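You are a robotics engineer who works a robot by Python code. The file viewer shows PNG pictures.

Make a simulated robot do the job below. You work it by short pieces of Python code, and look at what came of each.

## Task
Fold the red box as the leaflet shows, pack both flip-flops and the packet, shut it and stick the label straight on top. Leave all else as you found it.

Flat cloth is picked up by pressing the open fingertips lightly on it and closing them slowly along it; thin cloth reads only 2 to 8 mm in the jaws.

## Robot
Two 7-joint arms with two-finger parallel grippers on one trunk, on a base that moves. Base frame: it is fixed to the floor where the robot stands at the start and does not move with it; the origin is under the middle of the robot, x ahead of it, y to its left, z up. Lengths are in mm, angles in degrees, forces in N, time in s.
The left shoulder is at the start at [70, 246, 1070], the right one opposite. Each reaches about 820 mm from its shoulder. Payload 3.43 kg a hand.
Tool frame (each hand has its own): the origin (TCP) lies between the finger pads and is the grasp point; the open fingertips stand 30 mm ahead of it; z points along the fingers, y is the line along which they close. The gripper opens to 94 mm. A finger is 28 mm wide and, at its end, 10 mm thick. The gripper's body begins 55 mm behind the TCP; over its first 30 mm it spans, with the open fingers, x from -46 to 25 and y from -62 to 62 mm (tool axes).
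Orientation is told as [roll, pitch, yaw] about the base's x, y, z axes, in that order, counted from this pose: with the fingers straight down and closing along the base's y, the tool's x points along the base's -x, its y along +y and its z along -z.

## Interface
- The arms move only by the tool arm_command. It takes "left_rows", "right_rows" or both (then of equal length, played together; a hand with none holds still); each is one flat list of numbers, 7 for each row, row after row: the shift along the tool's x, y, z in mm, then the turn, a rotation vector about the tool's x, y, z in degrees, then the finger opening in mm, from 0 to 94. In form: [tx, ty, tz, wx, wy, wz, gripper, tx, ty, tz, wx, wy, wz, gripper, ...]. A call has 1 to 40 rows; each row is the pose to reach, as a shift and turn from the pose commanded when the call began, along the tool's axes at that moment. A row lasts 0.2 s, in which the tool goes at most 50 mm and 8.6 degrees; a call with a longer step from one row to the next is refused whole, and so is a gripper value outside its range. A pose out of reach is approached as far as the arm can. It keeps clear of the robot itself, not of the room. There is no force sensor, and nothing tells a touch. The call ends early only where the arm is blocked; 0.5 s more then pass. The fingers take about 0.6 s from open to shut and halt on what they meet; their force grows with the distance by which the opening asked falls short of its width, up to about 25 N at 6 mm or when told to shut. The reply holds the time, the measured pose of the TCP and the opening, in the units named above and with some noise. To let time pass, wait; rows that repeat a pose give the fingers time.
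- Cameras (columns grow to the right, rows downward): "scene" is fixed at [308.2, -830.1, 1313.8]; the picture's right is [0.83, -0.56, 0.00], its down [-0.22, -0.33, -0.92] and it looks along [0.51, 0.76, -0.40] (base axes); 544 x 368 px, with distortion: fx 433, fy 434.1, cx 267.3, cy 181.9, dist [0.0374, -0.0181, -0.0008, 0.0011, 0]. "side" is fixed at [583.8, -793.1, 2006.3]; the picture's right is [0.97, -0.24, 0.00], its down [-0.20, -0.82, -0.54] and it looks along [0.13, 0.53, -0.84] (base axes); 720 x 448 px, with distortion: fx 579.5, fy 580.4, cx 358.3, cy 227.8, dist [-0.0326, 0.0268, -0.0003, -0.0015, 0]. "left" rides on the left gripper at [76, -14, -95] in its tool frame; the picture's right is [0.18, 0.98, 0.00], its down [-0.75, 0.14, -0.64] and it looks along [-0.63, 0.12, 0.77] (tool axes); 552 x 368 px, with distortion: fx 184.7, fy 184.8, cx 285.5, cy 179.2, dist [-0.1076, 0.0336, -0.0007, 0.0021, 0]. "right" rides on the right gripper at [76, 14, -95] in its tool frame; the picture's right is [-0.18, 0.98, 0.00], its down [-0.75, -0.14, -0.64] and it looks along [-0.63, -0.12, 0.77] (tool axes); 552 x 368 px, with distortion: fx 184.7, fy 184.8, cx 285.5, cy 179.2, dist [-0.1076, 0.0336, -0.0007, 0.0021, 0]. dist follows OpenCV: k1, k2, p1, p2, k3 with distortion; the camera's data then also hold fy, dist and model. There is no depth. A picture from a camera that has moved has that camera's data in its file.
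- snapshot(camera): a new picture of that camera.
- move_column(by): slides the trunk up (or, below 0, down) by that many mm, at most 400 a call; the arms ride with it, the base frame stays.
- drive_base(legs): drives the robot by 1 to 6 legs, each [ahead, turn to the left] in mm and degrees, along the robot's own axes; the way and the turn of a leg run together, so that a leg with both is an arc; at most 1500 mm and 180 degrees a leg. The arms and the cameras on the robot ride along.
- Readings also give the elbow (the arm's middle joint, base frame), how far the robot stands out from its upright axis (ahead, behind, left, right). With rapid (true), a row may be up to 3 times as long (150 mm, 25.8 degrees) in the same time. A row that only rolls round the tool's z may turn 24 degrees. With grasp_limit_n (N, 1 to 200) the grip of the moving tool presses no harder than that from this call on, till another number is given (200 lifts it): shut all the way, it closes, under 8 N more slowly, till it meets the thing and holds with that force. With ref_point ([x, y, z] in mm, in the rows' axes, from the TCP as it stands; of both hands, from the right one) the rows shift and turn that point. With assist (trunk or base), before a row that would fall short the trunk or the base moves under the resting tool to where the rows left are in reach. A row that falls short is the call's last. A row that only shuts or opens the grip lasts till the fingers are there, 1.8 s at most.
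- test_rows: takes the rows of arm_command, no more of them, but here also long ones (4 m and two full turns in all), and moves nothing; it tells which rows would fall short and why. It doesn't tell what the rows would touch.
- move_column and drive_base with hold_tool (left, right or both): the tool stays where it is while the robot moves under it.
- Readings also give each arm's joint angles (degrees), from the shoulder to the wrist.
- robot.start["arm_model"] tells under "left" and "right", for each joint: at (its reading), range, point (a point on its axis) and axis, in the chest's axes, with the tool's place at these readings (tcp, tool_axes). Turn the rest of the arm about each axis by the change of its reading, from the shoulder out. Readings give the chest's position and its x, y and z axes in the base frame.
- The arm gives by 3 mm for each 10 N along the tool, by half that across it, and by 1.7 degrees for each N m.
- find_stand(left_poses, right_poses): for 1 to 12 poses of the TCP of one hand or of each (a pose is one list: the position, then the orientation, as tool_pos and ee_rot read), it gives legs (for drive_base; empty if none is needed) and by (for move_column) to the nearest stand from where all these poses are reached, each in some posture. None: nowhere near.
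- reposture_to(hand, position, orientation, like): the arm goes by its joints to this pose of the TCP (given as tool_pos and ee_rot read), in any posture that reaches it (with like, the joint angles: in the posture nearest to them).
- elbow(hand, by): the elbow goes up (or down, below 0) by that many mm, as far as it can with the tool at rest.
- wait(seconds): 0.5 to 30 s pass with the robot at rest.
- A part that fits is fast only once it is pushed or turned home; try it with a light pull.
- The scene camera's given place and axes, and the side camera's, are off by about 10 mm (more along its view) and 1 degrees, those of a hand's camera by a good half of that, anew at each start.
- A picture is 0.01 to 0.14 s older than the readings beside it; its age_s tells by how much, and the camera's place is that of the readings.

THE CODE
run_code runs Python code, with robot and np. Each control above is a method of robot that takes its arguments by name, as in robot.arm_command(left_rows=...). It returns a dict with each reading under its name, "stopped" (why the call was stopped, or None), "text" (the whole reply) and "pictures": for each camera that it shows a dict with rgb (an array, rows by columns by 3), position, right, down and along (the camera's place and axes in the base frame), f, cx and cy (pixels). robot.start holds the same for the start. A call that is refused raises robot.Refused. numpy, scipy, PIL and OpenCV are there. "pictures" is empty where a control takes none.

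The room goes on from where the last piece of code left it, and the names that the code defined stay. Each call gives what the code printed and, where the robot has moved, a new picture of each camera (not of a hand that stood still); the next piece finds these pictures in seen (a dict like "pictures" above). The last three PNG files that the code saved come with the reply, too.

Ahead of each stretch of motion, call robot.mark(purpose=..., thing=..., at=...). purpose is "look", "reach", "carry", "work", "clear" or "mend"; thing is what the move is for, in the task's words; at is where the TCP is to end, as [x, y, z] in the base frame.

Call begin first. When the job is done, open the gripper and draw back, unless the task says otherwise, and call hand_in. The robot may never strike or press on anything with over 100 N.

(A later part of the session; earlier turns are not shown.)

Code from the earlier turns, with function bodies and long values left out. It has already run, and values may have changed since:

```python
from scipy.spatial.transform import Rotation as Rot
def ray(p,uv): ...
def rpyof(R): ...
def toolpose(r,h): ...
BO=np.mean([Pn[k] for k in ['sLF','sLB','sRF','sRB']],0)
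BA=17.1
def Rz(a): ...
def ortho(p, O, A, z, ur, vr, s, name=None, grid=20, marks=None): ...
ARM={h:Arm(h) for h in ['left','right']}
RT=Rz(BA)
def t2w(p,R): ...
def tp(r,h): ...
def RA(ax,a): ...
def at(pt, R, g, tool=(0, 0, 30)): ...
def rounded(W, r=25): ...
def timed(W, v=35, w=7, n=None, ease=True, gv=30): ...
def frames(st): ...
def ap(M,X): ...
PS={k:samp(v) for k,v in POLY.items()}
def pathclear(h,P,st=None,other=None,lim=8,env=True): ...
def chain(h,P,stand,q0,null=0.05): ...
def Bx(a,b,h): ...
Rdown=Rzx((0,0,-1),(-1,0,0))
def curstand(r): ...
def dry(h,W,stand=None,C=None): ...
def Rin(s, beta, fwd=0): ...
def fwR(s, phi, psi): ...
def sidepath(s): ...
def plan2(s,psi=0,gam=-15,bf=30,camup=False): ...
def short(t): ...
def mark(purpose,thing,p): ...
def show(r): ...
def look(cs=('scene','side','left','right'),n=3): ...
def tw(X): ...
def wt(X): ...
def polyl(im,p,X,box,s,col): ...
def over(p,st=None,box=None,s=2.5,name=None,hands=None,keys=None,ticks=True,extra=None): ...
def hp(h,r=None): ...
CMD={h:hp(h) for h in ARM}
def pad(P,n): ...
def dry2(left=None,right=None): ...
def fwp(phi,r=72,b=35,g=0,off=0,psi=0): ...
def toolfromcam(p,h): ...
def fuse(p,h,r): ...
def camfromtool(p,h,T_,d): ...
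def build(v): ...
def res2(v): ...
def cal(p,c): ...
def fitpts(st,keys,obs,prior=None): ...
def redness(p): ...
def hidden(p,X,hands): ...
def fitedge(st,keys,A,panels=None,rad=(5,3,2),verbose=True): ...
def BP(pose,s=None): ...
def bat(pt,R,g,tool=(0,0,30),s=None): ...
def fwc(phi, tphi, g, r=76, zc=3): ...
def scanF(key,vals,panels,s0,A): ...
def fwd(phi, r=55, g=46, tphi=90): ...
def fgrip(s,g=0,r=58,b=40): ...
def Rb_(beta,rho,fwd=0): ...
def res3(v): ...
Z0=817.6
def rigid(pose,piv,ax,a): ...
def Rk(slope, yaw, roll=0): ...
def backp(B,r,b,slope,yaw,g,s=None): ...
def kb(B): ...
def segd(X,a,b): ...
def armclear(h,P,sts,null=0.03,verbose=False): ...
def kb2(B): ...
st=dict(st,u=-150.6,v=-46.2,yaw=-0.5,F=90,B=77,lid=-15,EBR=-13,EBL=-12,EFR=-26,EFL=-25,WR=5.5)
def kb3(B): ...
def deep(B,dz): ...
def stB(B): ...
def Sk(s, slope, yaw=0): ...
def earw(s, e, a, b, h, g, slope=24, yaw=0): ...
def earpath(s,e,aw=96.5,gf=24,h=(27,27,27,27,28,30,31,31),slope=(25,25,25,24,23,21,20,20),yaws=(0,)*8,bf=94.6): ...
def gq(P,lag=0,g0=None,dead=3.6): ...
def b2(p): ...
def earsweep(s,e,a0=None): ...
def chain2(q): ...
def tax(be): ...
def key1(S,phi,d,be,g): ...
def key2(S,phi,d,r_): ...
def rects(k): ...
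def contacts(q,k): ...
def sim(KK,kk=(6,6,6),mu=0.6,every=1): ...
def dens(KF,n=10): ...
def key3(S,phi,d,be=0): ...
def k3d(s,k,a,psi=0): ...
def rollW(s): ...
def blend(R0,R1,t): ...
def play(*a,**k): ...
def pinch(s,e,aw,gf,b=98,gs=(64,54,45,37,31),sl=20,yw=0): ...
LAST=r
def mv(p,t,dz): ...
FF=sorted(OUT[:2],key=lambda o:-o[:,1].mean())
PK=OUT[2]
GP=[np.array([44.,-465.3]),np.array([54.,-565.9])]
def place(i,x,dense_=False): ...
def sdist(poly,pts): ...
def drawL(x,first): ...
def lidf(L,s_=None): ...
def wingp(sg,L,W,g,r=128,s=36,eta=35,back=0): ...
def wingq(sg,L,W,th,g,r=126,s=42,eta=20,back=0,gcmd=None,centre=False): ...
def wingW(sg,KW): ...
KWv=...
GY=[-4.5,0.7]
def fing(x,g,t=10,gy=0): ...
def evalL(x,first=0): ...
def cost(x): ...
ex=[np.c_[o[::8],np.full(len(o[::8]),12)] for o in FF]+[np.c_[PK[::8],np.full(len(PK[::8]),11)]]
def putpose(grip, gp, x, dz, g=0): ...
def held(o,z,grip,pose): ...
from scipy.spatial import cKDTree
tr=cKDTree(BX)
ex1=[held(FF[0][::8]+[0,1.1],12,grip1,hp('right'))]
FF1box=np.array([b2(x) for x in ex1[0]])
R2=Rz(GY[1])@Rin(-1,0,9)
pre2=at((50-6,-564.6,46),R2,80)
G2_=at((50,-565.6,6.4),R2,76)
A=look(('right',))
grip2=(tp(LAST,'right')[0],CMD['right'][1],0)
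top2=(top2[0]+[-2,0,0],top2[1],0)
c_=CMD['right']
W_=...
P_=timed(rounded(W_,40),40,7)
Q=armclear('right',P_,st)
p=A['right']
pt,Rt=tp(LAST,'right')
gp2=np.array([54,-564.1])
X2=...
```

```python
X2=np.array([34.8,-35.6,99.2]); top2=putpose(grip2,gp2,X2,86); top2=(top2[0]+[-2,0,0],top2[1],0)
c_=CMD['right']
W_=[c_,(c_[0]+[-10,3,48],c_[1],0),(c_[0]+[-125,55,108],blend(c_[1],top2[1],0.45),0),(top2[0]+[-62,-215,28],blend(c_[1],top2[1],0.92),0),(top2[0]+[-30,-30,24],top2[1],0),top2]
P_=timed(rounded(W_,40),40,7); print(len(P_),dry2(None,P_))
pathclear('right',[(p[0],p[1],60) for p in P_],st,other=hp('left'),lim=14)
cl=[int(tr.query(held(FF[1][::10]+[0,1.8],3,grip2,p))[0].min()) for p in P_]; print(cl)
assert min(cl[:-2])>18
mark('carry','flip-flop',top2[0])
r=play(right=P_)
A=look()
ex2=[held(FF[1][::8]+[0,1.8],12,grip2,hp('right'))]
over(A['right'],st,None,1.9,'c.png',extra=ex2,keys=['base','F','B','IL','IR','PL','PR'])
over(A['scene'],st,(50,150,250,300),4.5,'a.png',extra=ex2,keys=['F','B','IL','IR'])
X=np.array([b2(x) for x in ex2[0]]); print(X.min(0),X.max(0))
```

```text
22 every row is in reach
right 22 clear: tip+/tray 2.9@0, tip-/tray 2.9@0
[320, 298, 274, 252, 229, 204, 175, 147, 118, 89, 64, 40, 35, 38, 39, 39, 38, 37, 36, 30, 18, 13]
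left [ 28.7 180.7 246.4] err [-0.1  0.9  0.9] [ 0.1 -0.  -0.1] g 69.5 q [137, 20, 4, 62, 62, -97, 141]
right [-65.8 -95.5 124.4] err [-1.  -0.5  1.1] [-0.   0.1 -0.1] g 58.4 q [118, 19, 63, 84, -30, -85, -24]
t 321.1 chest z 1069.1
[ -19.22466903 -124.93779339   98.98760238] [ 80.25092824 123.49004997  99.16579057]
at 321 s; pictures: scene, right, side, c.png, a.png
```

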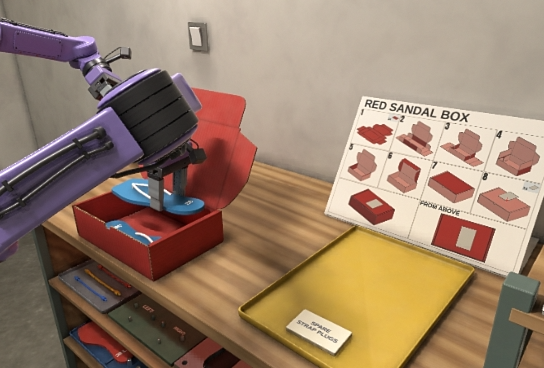

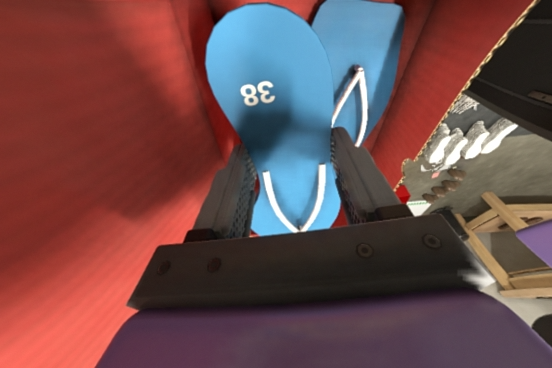

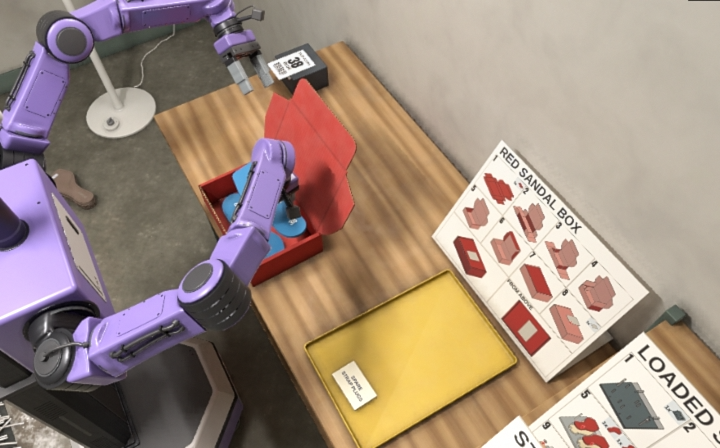

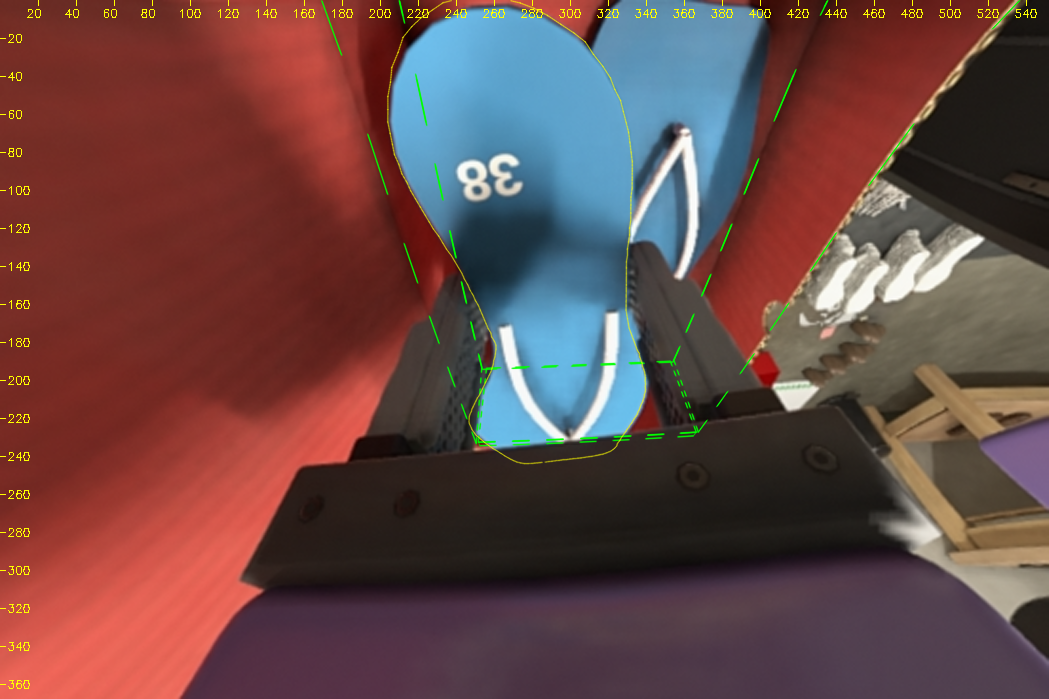

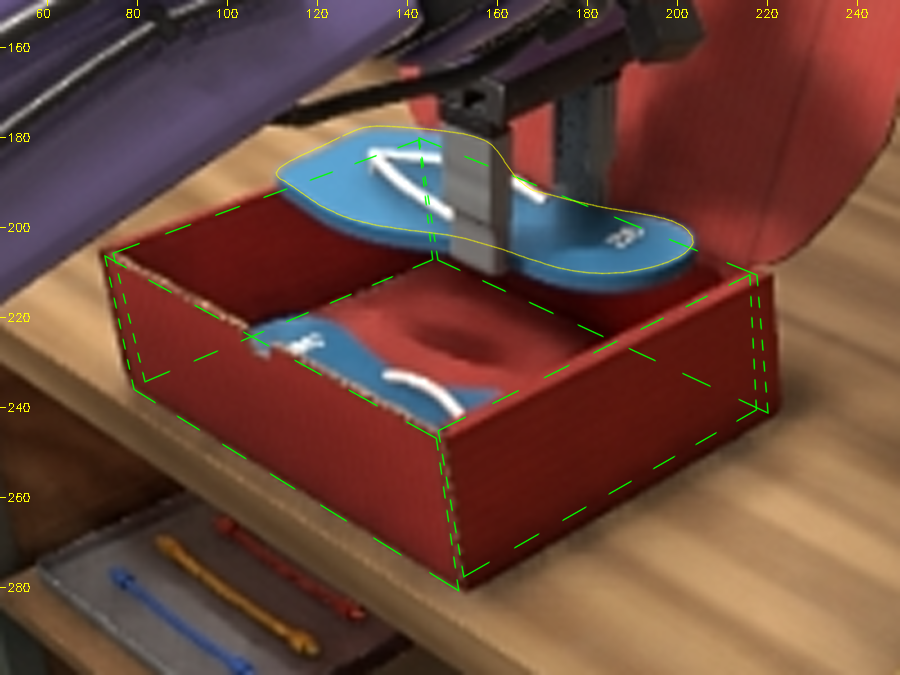

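```python
X2=np.array([35.2,-36.8,99.2]); put2=putpose(grip2,gp2,X2,8.2)
P_=timed([CMD['right'],putpose(grip2,gp2,X2,66),put2],17,6)
r=play(right=P_+[put2])
ex2=[held(FF[1][::8]+[0,1.8],12,grip2,hp('right'))]
r=play(right=[(put2[0],put2[1],65)])
A=look(('right','side'))
over(A['right'],st,None,1.9,'c.png',extra=ex2+ex1,keys=['base','F','B','IL','IR','PL','PR'])
```

```text
left [ 28.1 180.6 246.6] err [-0.7  0.7  1.1] [ 0.1 -0.  -0.1] g 69.5 q [137, 20, 4, 62, 62, -97, 141]
right [-62.1 -95.7  49.1] err [0.3 0.5 3.6] [ 1.   0.6 -0.3] g 58.4 q [110, 19, 60, 84, -38, -76, -27]
t 323.2 chest z 1069.2
left [ 27.2 179.7 245.9] err [-1.6 -0.1  0.4] [ 0.1 -0.  -0.1] g 69.5 q [137, 20, 4, 62, 62, -97, 141]
right [-65.3 -95.2  45.2] err [-2.9  0.9 -0.3] [0.2 0.1 0.1] g 65.7 q [110, 19, 60, 84, -39, -75, -27]
t 323.8 chest z 1069.1
at 324 s; pictures: scene, right, side, c.png
```

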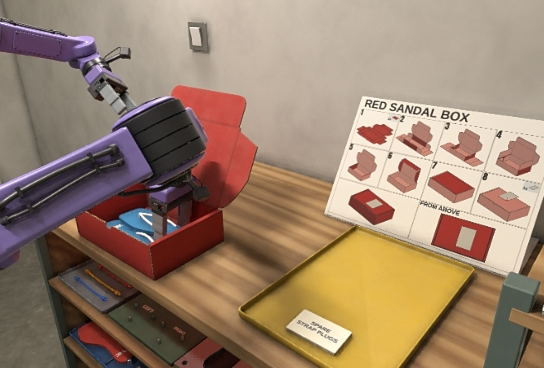

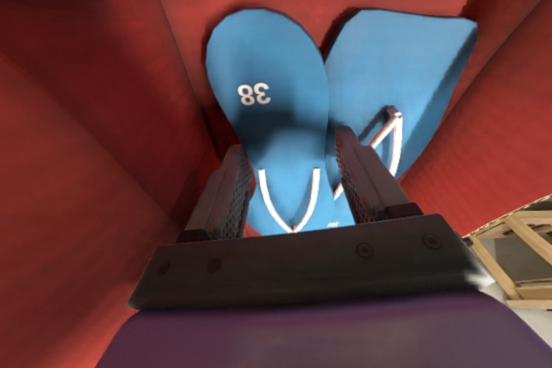

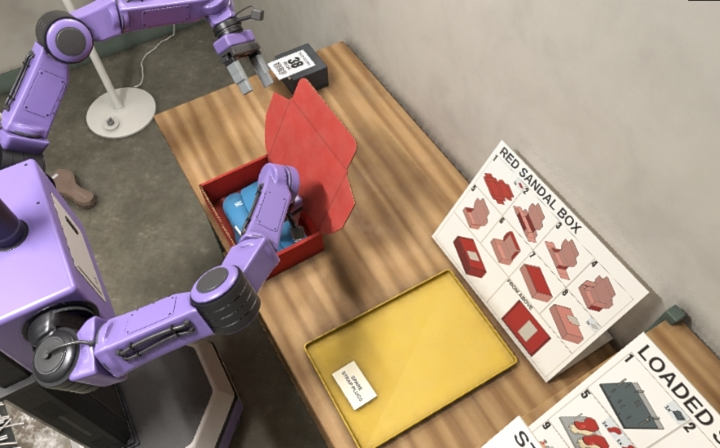

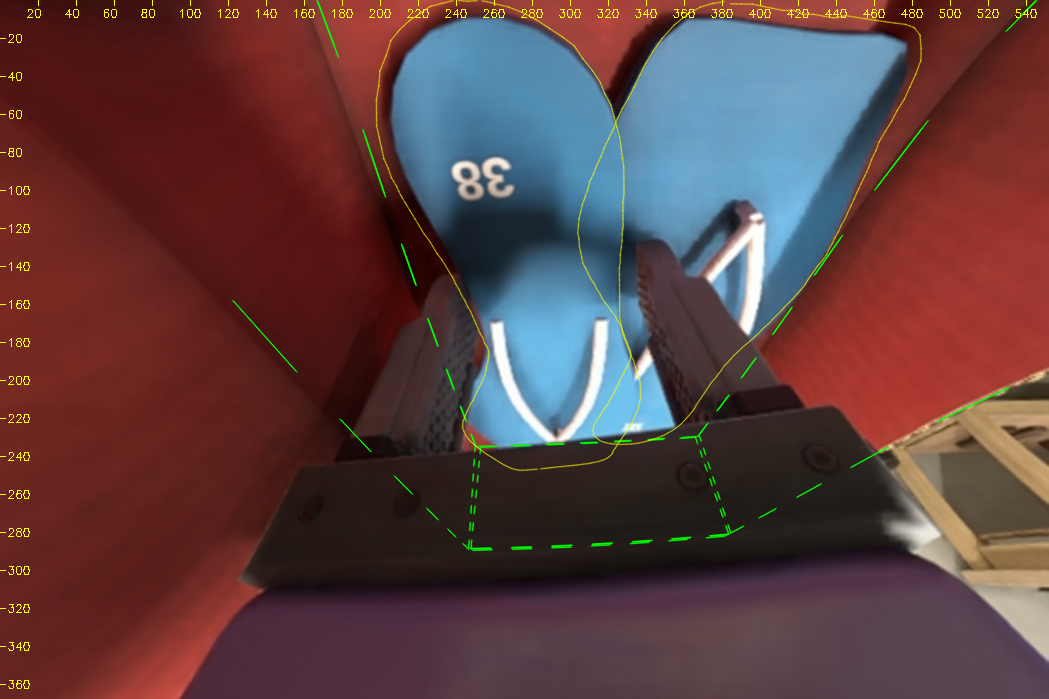

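```python
R3=Rz(91.9)@Rdown
pre3=at((-106,-510,42),R3,70)
c_=CMD['right']
W_=[c_,(c_[0]+[-2,0,45],c_[1],65),(c_[0]+[-22,-15,88],c_[1],65),(c_[0]+[-45,-190,100],blend(c_[1],R3,0.5),70),(pre3[0]+[0,30,35],R3,70),pre3]
P_=gq(timed(rounded(W_,35),42,7.5),0,65); print(len(P_),dry2(None,P_))
pathclear('right',P_,st,other=hp('left'),lim=12)
mark('reach','packet',pre3[0]-[0,0,37])
r=play(right=P_)
A=look()
s1=fitedge(st,['u','v','yaw','B','lid'],{c:A[c] for c in ('scene','side')},panels=['T','WR','WL','F'],rad=(5,3,2))
over(A['side'],st,(180,140,340,300),5,'a.png',extra=ex1+ex2,keys=['F','B','IL','IR'])
ortho(A['right'],BO,BA,Z0+11,(-180,-40),(-580,-430),5,'d.png',marks=PK[::15]);
```

```text
14 every row is in reach
right 14 clear: fin-/lid 2.9@0, fin-/B 3.0@0, body/lid 5.9@0, tip-/B 9.6@0
left [ 29.3 179.7 246.3] err [ 0.5 -0.1  0.8] [ 0.1 -0.  -0.1] g 69.5 q [137, 20, 4, 62, 62, -97, 141]
right [-107.9 -509.7   72.9] err [-1.9  0.3  0.9] [0.1 0.1 0. ] g 70.2 q [127, 72, 46, 93, -49, -98, -47]
t 327.1 chest z 1070.4
edge {'u': (-97.6, 0.3), 'v': (-50.9, 0.4), 'yaw': (0.7, 0.1), 'B': (90.9, 0.4), 'lid': (-29.1, 0.5)} n [182, 181] med 0.25
at 327 s; pictures: scene, right, side, a.png, d.png
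```

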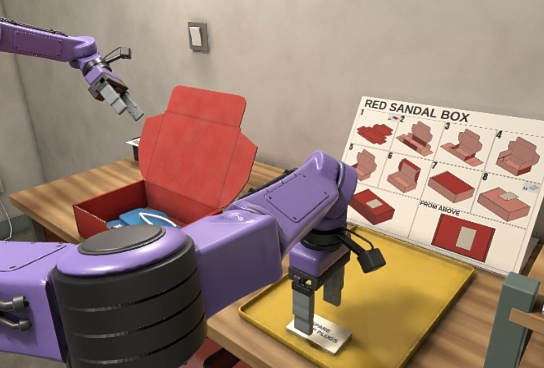

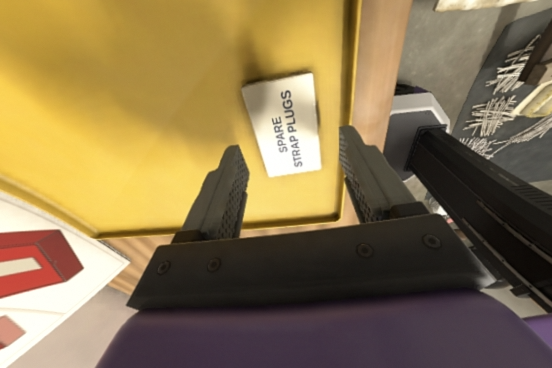

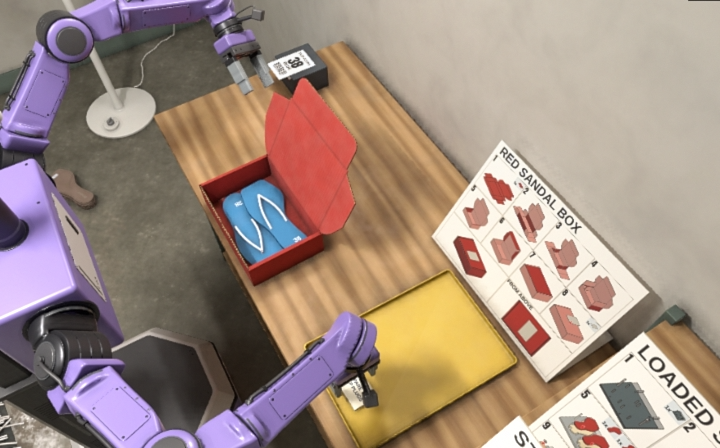

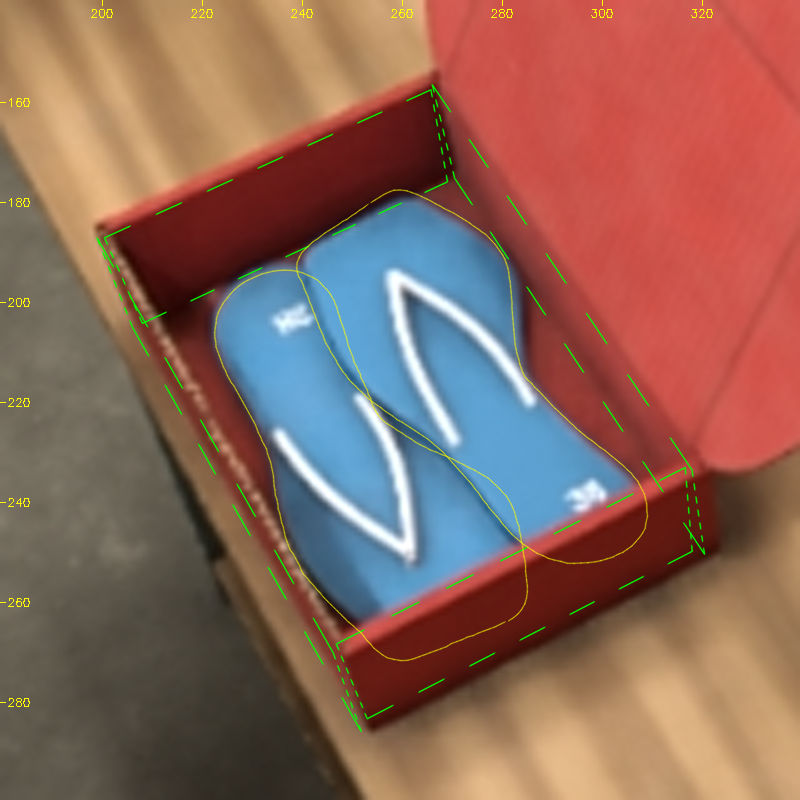

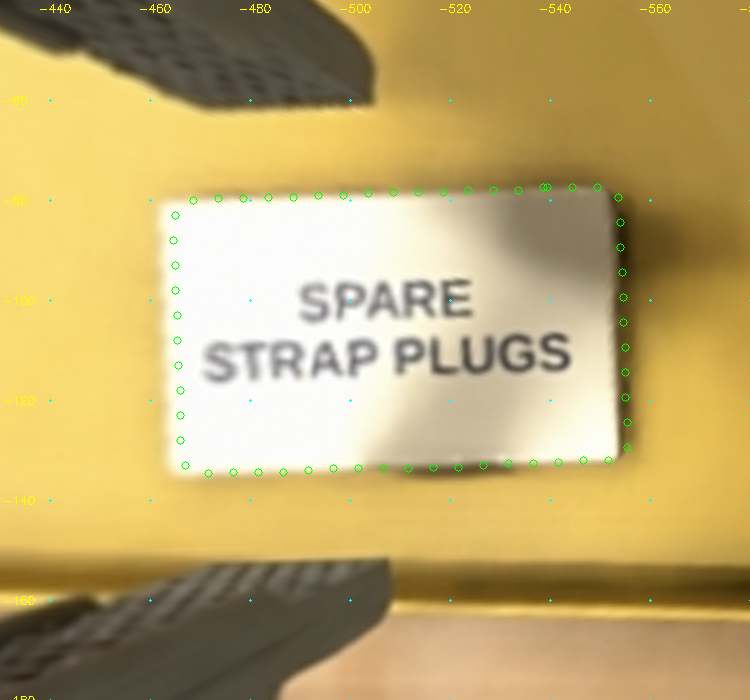

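```python
st.update(u=-97.7,v=-51.0,yaw=0.6)
G3_=at((-105.3,-508.3,4.4),R3,66)
P_=timed([CMD['right'],G3_],15,6); P_=[(p[0],p[1],66) for p in P_]
r=play(right=P_+[G3_,(G3_[0],G3_[1],0)])
A=look(('right',))
grip3=(tp(LAST,'right')[0],CMD['right'][1],0); gp3=np.array([grip3[0][0],-508.0]); X3=np.array([33,-72.5,1.0])
put3=putpose(grip3,gp3,X3,19); top3=putpose(grip3,gp3,X3,84)
c_=CMD['right']
W_=[c_,(c_[0]+[0,3,45],c_[1],0),(c_[0]+[-5,130,106],c_[1],0),(top3[0]+[-32,-90,24],top3[1],0),(top3[0]+[-8,0,16],top3[1],0),putpose(grip3,gp3,X3,66),put3]
P_=timed(rounded(W_,30),36,7); print(len(P_),dry2(None,P_))
pathclear('right',[(p[0],p[1],56) for p in P_]+[(put3[0],put3[1],62)],st,other=hp('left'),lim=14)
M=frames(st); tr=cKDTree(np.vstack([ap(M[k],PS[k]) for k in PS]))
print([int(tr.query(held(PK[::10]+[0,2],3,grip3,p))[0].min()) for p in P_])
```

```text
left [ 28.7 180.4 245.9] err [-0.1  0.6  0.4] [ 0.1 -0.  -0.1] g 69.5 q [137, 20, 4, 62, 62, -97, 141]
right [-106.  -508.9   36.4] err [-0.7 -0.6  2. ] [ 0.  0. -0.] g 52.7 q [123, 71, 45, 92, -53, -91, -50]
t 329.4 chest z 1070.1
16 every row is in reach
right 17 clear: tip+/tray 2.2@0, tip-/tray 2.2@0, fin-/B 8.4@16, fin-/lid 8.4@16, body/lid 9.5@16
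[272, 249, 219, 189, 161, 134, 100, 68, 41, 33, 31, 28, 20, 13, 13, 13]
at 329 s; pictures: scene, right, side
```

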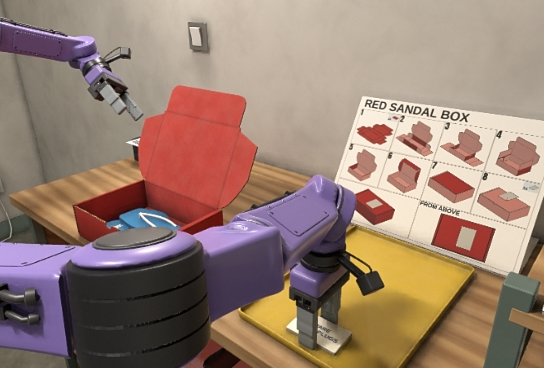

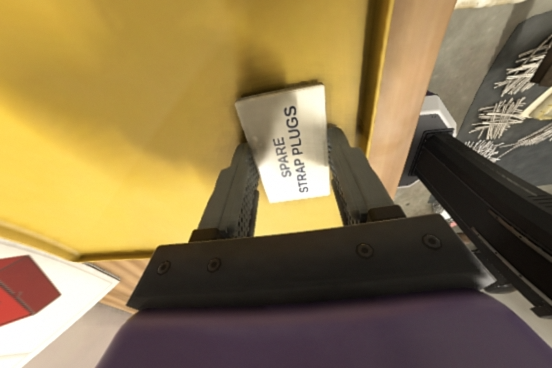

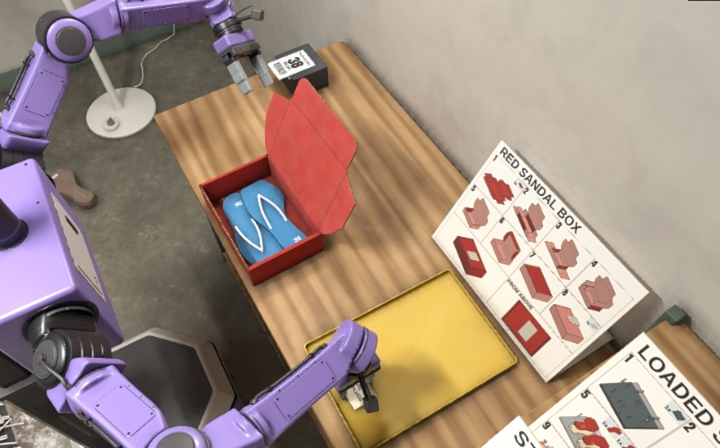

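```python
mark('carry','packet',put3[0])
r=play(right=P_+[put3])
r=play(right=[(put3[0],put3[1],62)])
A=look(('right','side'))
over(A['right'],st,None,1.9,'c.png',keys=['base','F','B','IL','IR','PL','PR'])
```

```text
left [ 28.5 180.  246. ] err [-0.2  0.2  0.5] [ 0.1 -0.  -0.1] g 69.5 q [137, 20, 4, 62, 62, -97, 141]
right [ -64.2 -124.3   55.8] err [-0.3 -0.2  0.4] [ 0.5  0.  -0.1] g 52.8 q [114, 18, 57, 86, -40, -81, -15]
t 333.1 chest z 1069.6
left [ 29.1 180.3 245.7] err [0.4 0.4 0.2] [ 0.1 -0.  -0.1] g 69.5 q [137, 20, 4, 62, 62, -97, 141]
right [ -63.9 -124.7   54.4] err [-0.  -0.6 -1. ] [-0.3  0.1 -0. ] g 62.1 q [114, 18, 57, 86, -40, -82, -15]
t 333.8 chest z 1070.8
at 334 s; pictures: scene, right, side, c.png
```

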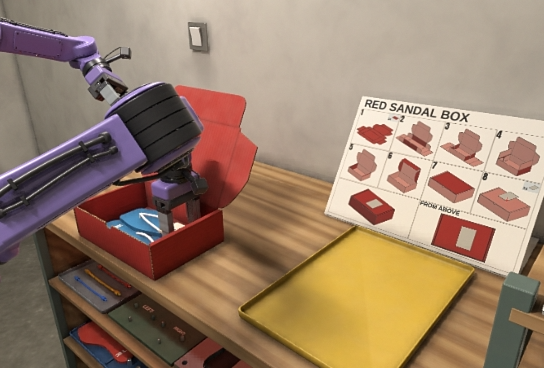

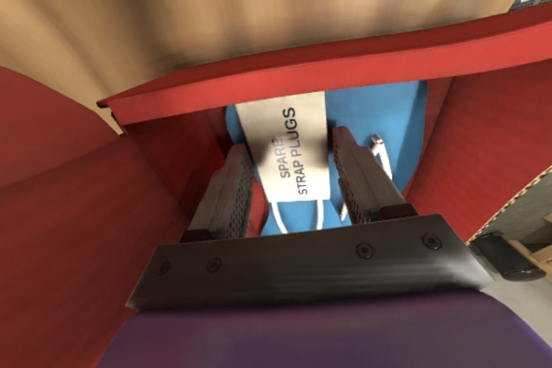

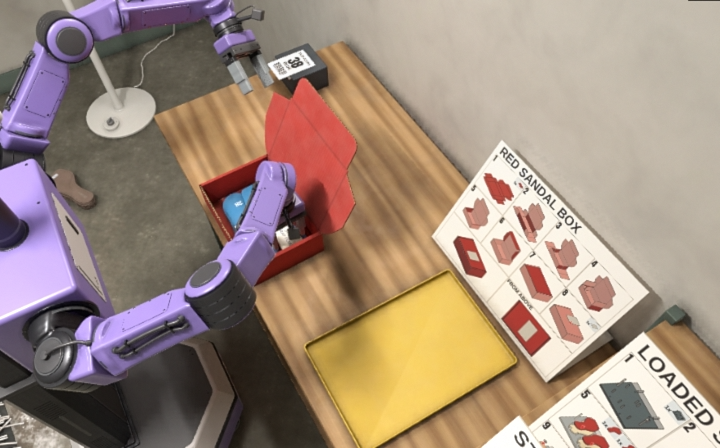

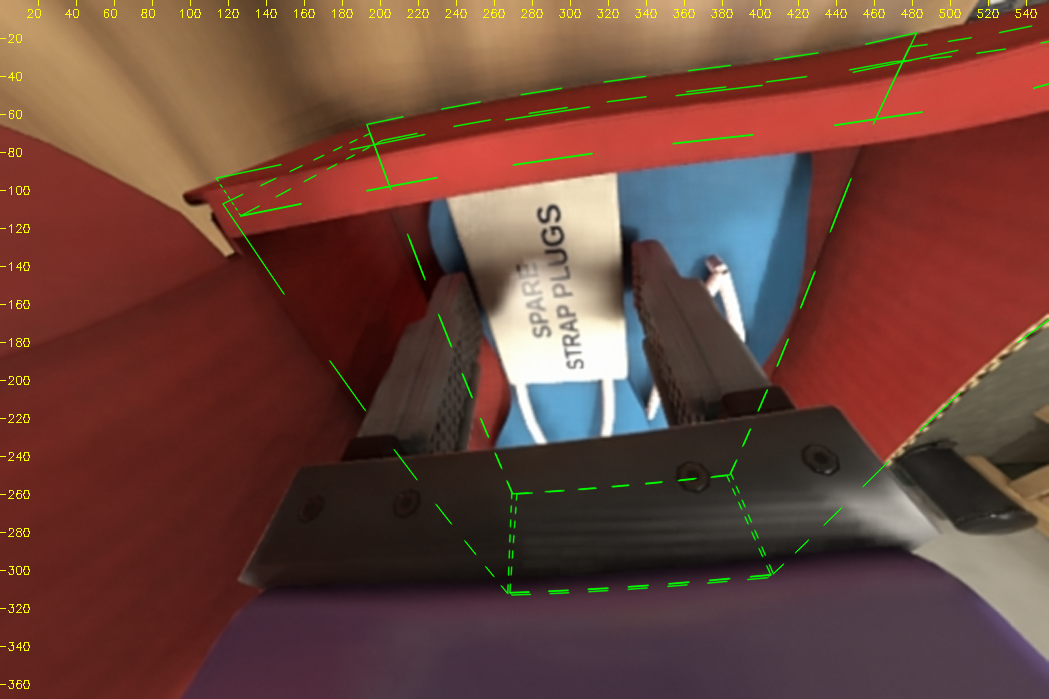

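```python
Rpark=wingq(-1,-28.5,24,24,70,r=137,s=40,eta=32,back=48,centre=True)
c_=CMD['right']
print(np.degrees(Rot.from_matrix(Rpark[1]@c_[1].T).as_rotvec()))
W_=[c_,(c_[0]+[-3,0,45],c_[1],62),(c_[0]+[-28,-20,105],blend(c_[1],Rpark[1],0.1),64),(c_[0]+[-10,-120,170],blend(c_[1],Rpark[1],0.55),70),(Rpark[0]+[-28,-22,2],blend(c_[1],Rpark[1],0.92),70),Rpark]
P_=gq(timed(rounded(W_,30),38,8),0,62); print(len(P_),dry2(None,P_))
pathclear('right',P_,st,other=hp('left'),lim=14); Q=armclear('right',P_,st); print(np.round(Q[::4]).astype(int),np.round(Q[-1]))
```

```text
[ 19.27650144 -61.99495414 127.79370447]
21 every row is in reach
right 21 clear: fin-/lid 9.5@0, fin-/B 9.6@0
right forearm gap [90, 116, 151, 173, 186, 193, 199, 204, 209, 214, 218, 220, 220, 218, 216, 216, 216, 216, 211, 200, 194] ik err 0.0
[[ 116   18   58   86  -38  -83  -15]
 [ 125   35   66  102  -44  -86  -32]
 [ 120   53   75  109  -51  -81  -68]
 [ 112   62   84  103  -44  -78 -113]
 [ 101   57   94   82  -25  -87 -158]
 [  83   36  129   54  -27 -118 -170]] [  83.   36.  129.   54.  -27. -118. -170.]
at 334 s; pictures: scene, side
```

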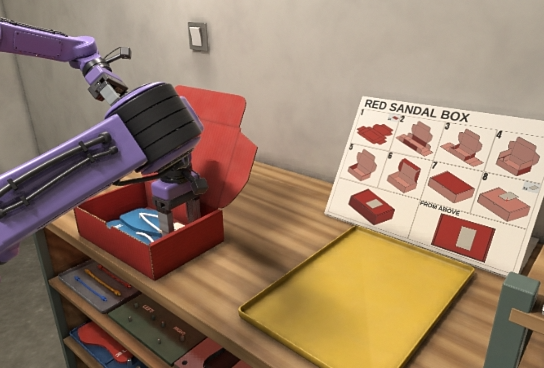

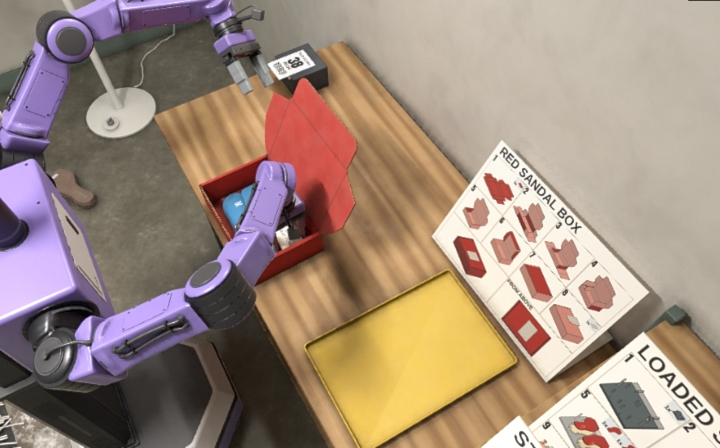

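```python
Rm=Rz(-8)@Rin(-1,22,4)
W_=[c_,(c_[0]+[-4,0,48],c_[1],62),(c_[0]+[-34,-8,100],blend(c_[1],Rm,0.2),64),(c_[0]+[-40,-85,160],Rm,70),(Rpark[0]+[-52,-25,-4],blend(Rm,Rpark[1],0.7),70),Rpark]
P_=gq(timed(rounded(W_,30),38,8.2),0,62); print(len(P_),dry2(None,P_))
pathclear('right',P_,st,other=hp('left'),lim=14); Q=armclear('right',P_,st); print(np.round(Q[::4]).astype(int),np.round(Q[-1]))
```

```text
31 right hand would fall short: row 26 (row 26: joint 3, 7 at its end (1 is at the shoulder); short by 1.0 mm and 9.0 degrees; another posture of the arm reaches the last pose; with assist the robot looks for a place from which the rows are in reach)
right 31 clear: fin-/B 9.8@0, fin-/lid 9.8@0
right forearm gap [91, 113, 132, 144, 151, 156, 161, 167, 172, 178, 185, 191, 196, 199, 201, 200, 196, 193, 191, 191, 193, 196, 200, 204, 207, 208, 207, 204, 199, 196, 194] ik err 0.0
[[116  18  58  86 -39 -83 -15]
 [129  25  56  93 -24 -86   8]
 [136  33  51  98 -20 -81  30]
 [143  39  45 102 -18 -75  53]
 [145  40  40  95  -8 -79  75]
 [140  38  37  81   9 -90  96]
 [134  35  33  67  24 -98 119]
 [128  30  31  56  37 -98 144]] [127.  28.  29.  54.  41. -96. 151.]
at 334 s; pictures: scene, side
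```

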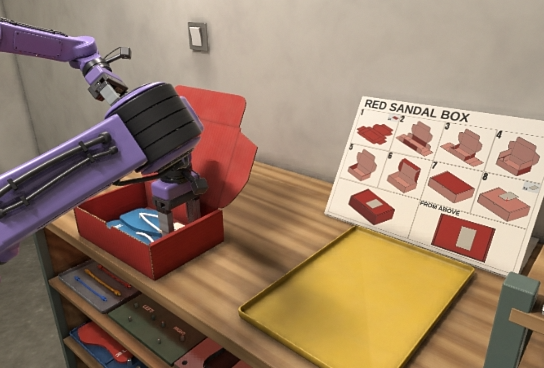

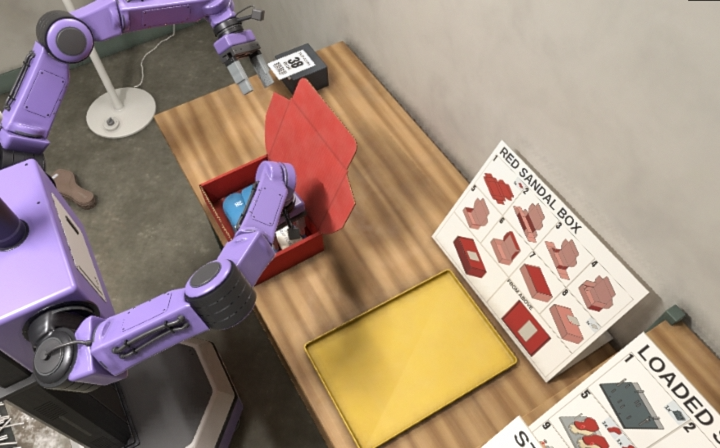

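```python
def tryW(W_,v=38,w=8.2):
    P_=gq(timed(rounded(W_,30),v,w),0,62); return P_,dry2(None,P_)
cands={}
for nm,(yaw1,be,fw,off) in {'A':(-40,0,0,(-60,-20,120)),'B':(-70,5,0,(-60,-20,120)),'C':(-20,35,0,(-50,-60,130)),'D':(10,45,0,(-50,-90,130)),'E':(-30,20,-10,(-50,-60,140)),'F':(-50,20,-10,(-50,-60,140))}.items():
    Rm=Rz(yaw1)@Rin(-1,be,fw) if nm in 'AB' else Rin(-1,be,fw)@RA((0,0,1),-yaw1)
    W_=[c_,(c_[0]+[-4,0,48],c_[1],62),(c_[0]+[-34,-5,95],blend(c_[1],Rm,0.15),64),(c_[0]+np.array(off),Rm,70),(Rpark[0]+[-52,-25,-4],blend(Rm,Rpark[1],0.7),70),Rpark]
    cands[nm],t=tryW(W_); print(nm,len(cands[nm]),t[:150])
```

```text
A 31 every row is in reach
B 32 every row is in reach
C 30 right hand would fall short: row 25, 26, 27 (row 25: joint 3, 7 at its end (1 is at the shoulder); short by 2.0 mm and 17.0 degrees; another posture o
D 31 right hand would fall short: row 26, 27, 28 (row 26: joint 3, 7 at its end (1 is at the shoulder); short by 2.0 mm and 22.0 degrees; another posture o
E 30 every row is in reach
F 30 every row is in reach
at 334 s; pictures: scene, side
```

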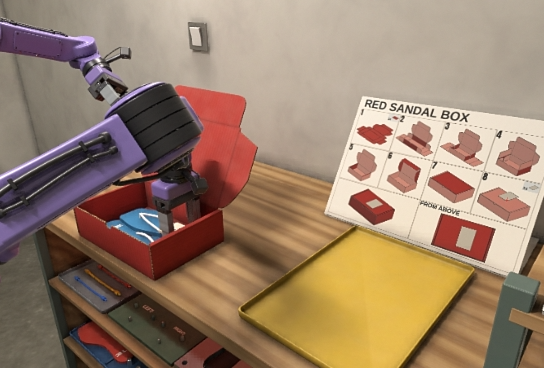

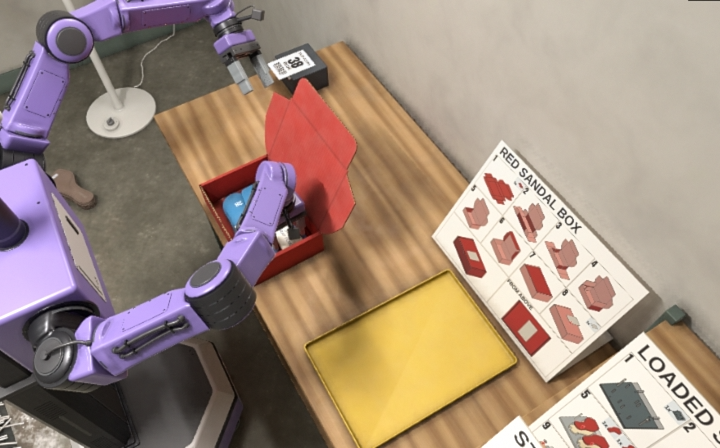

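```python
for nm in 'ABEF':
    P_=cands[nm]; print(nm,dry2(None,P_[1::2]+[P_[-1]]+timed([P_[-1]]+wingW(-1,KWv),25,8))[:160]); pathclear('right',P_,st,other=hp('left'),lim=14)
print(dry2(timed([CMD['left']]+wingW(1,KWv),25,8))[:200])
```

```text
A right hand would fall short: row 28, 29, 30, 31, 32 (row 28: joint 3, 7 at its end (1 is at the shoulder); short by 9.0 mm and 5.0 degrees; another posture of t
right 31 clear: fin-/B 9.8@0, fin-/lid 9.8@0
B right hand would fall short: row 29, 30, 31, 32, 33 (row 29: joint 3, 7 at its end (1 is at the shoulder); short by 9.0 mm and 5.0 degrees; another posture of t
right 32 clear: fin-/B 9.8@0, fin-/lid 9.8@0
E right hand would fall short: row 28, 29, 30, 31, 32 (row 28: joint 3, 7 at its end (1 is at the shoulder); short by 9.0 mm and 5.0 degrees; another posture of t
right 30 clear: fin-/B 9.8@0, fin-/lid 9.8@0
F right hand would fall short: row 28, 29, 30, 31, 32 (row 28: joint 3, 7 at its end (1 is at the shoulder); short by 9.0 mm and 5.0 degrees; another posture of t
right 30 clear: fin-/B 9.8@0, fin-/lid 9.8@0
every row is in reach
at 334 s; pictures: scene, side
```

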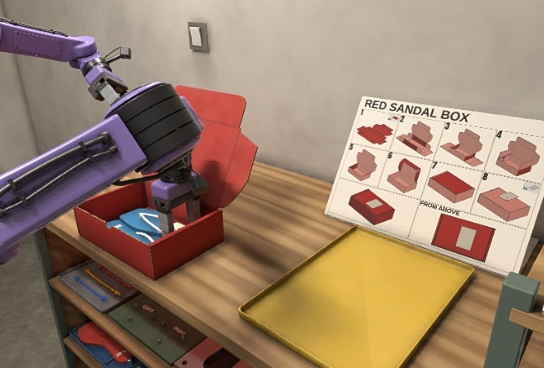

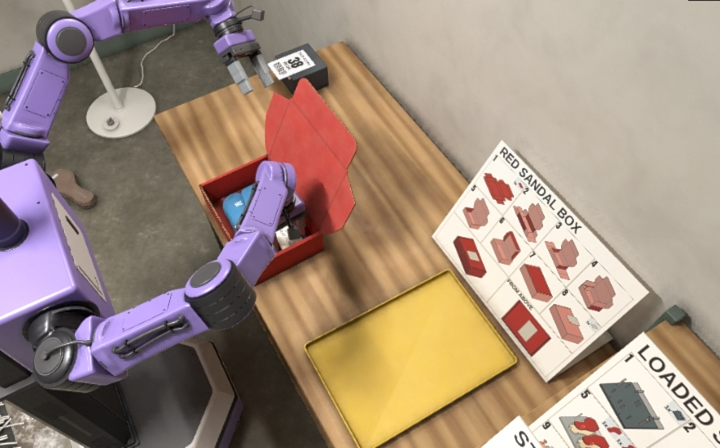

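```python
stand=curstand(LAST); Rc=Rz(stand[2]); c=np.array([stand[0],stand[1],stand[3]-Z0])
Wl=[c_,(c_[0]+[-4,0,50],c_[1],62),(c_[0]+[-40,-35,100],c_[1],66),(c_[0]+[-60,-110,125],c_[1],70)]
Pl=gq(timed(rounded(Wl,30),40,8),0,62); print(len(Pl),dry2(None,Pl)); pathclear('right',Pl,st,lim=12)
Q,E=chain('right',Pl,stand,LAST['right_joint angles'],0.03); q0=Q[-1]
Rp2=wingq(-1,-28.5,24,24,70,r=137,s=40,eta=32,back=55,centre=True)
Q1,E=chain('right',[Rp2]*3,stand,[134,21,6,60,62,-98,141],0.0); q1=Q1[-1]; print(np.round(q0),np.round(q1),E)
f=ARM['right'].fk(q0); print([np.shape(x) for x in f])
PJ=[]
for t in np.linspace(0,1,21):
    f=ARM['right'].fk(q0+(q1-q0)*t); PJ.append((Rc@f[0]+c,Rc@f[1],70))
print(np.round([p[0] for p in PJ[::2]])); pathclear('right',PJ,st,other=hp('left'),lim=60)
```

```text
7 every row is in reach
right 7 clear: fin-/B 9.7@0, fin-/lid 9.7@0
[134.  42.  57. 105. -30. -98. -13.] [ 131.   19.    9.   53.   63. -102.  145.] [7.35801125e-04 2.25377037e-05 6.99769912e-07]
[(3,), (3, 3), (7, 3), (7, 3)]
[[-124. -234.  180.]
 [-123. -238.  168.]
 [-119. -241.  161.]
 [-111. -244.  158.]
 [ -98. -247.  159.]
 [ -82. -251.  163.]
 [ -62. -257.  172.]
 [ -39. -263.  184.]
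 [ -15. -271.  201.]
 [  10. -278.  223.]
 [  33. -285.  250.]]
right 21 clear: tip+/WR 6.1@17, fin+/WR 19.0@16, body/WR 32.5@12, tip+/lid 60.0@15
at 334 s; pictures: scene, side
```

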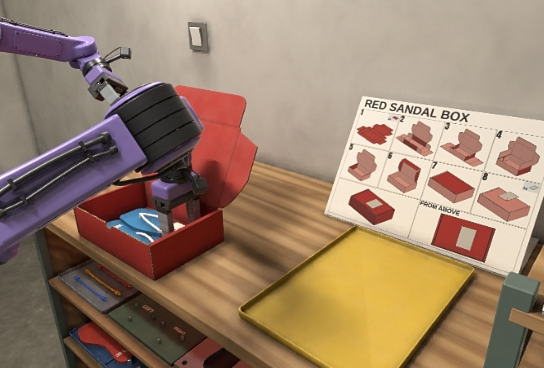

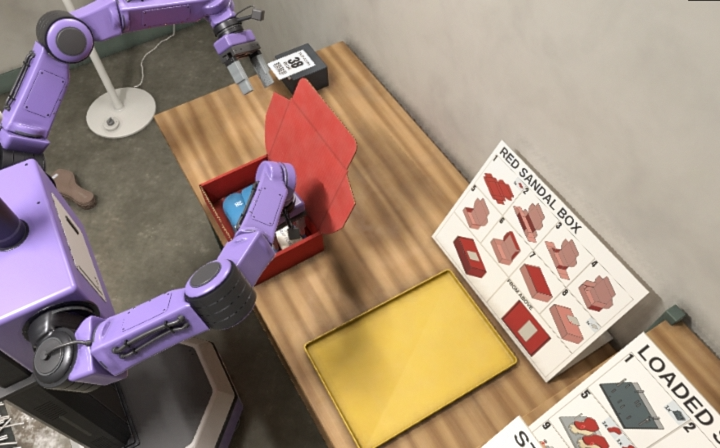

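```python
Wl=[c_,(c_[0]+[-4,0,50],c_[1],62),(c_[0]+[-36,-35,100],c_[1],66),(c_[0]+[-50,-135,130],c_[1],70)]
Pl=gq(timed(rounded(Wl,30),40,8),0,62)
Q,E=chain('right',Pl,stand,LAST['right_joint angles'],0.03); q0=Q[-1]
Rp2=wingq(-1,-28.5,24,24,70,r=137,s=40,eta=32,back=66,centre=True); Rp2=(Rp2[0]+[-4,-8,-6],Rp2[1],70)
Q1,E=chain('right',[Rp2]*3,stand,[132,20,7,55,62,-100,143],0.0); q1=Q1[-1]; print(np.round(q1))
PJ=[]
for t in np.linspace(0,1,21):
    f=ARM['right'].fk(q0+(q1-q0)*t); PJ.append((Rc@f[0]+c,Rc@f[1],70))
pathclear('right',PJ,st,other=hp('left'),lim=40); pathclear('right',Pl,st,lim=12)
pw,Rw=t2w(Rp2[0],Rp2[1]); print(np.round(pw,1),np.round(rpyof(Rw),1), 'check',np.round(rpyof(toolpose(LAST,'right')[1]),1),LAST['right_ee_rot'])
mark('reach','red box lid wing',Rp2[0])
r=play(right=Pl)
r=robot.reposture_to(hand='right',position=[float(x) for x in pw],orientation=[float(x) for x in rpyof(Rw)],like=[float(x) for x in q1]); LAST=r; show(r)
p,R=tp(r,'right'); print(np.round(p-Rp2[0],1),np.round(np.degrees(Rot.from_matrix(R@Rp2[1].T).as_rotvec()),1))
CMD['right']=Rp2
A=look()
s1=fitedge(st,['u','v','yaw','B','lid','WL','WR'],{c:A[c] for c in ('scene','side')},panels=['T','WR','WL','F'],rad=(5,3,2))
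over(A['side'],s1,(170,60,400,300),3.8,'a.png')
over(A['right'],s1,None,1.8,'c.png'); over(A['left'],s1,None,1.8,'d.png');
```

```text
[ 131.   20.    9.   53.   63. -104.  145.]
right 21 clear: tip+/WR 21.8@16, fin+/WR 34.4@16
right 7 clear: fin-/lid 9.8@0, fin-/B 9.9@0
[ 722.9 -175.4 1068.5] [ -34.7   40.  -123.1] check [1.000e-01 3.000e-01 1.106e+02] [0.1, 0.3, 110.6]
left [ 29.1 180.2 245.7] err [0.4 0.3 0.2] [ 0.1 -0.  -0.1] g 69.5 q [137, 21, 4, 62, 62, -97, 141]
right [-114.8 -257.9  186.6] err [-0.9  1.2  1.2] [-0.1 -0.1  0. ] g 70.0 q [136, 44, 55, 103, -29, -100, -16]
t 335.7 chest z 1070.6
left [ 27.8 179.7 245.7] rpy [ 34.5  39.9 141. ] g 69.5 q [137, 20, 4, 62, 62, -97, 141]
right [  28.7 -301.4  251. ] rpy [ -34.5   40.  -140.3] g 70.0 q [131, 21, 10, 54, 61, -103, 146]
t 339.1 stopped None stand [-595.5  -48.4   -1.3 1070.7]
[-0.2  0.4  0.1] [-0.1 -0.1 -0.2]
edge {'u': (-97.3, 0.3), 'v': (-51.9, 0.7), 'yaw': (1.0, 0.2), 'B': (90.0, 0.7), 'lid': (-27.6, 1.0), 'WL': (-0.8, 1.0), 'WR': (6.8, 0.9)} n [110, 163] med 0.25
at 339 s; pictures: scene, right, side, a.png, c.png, d.png
```

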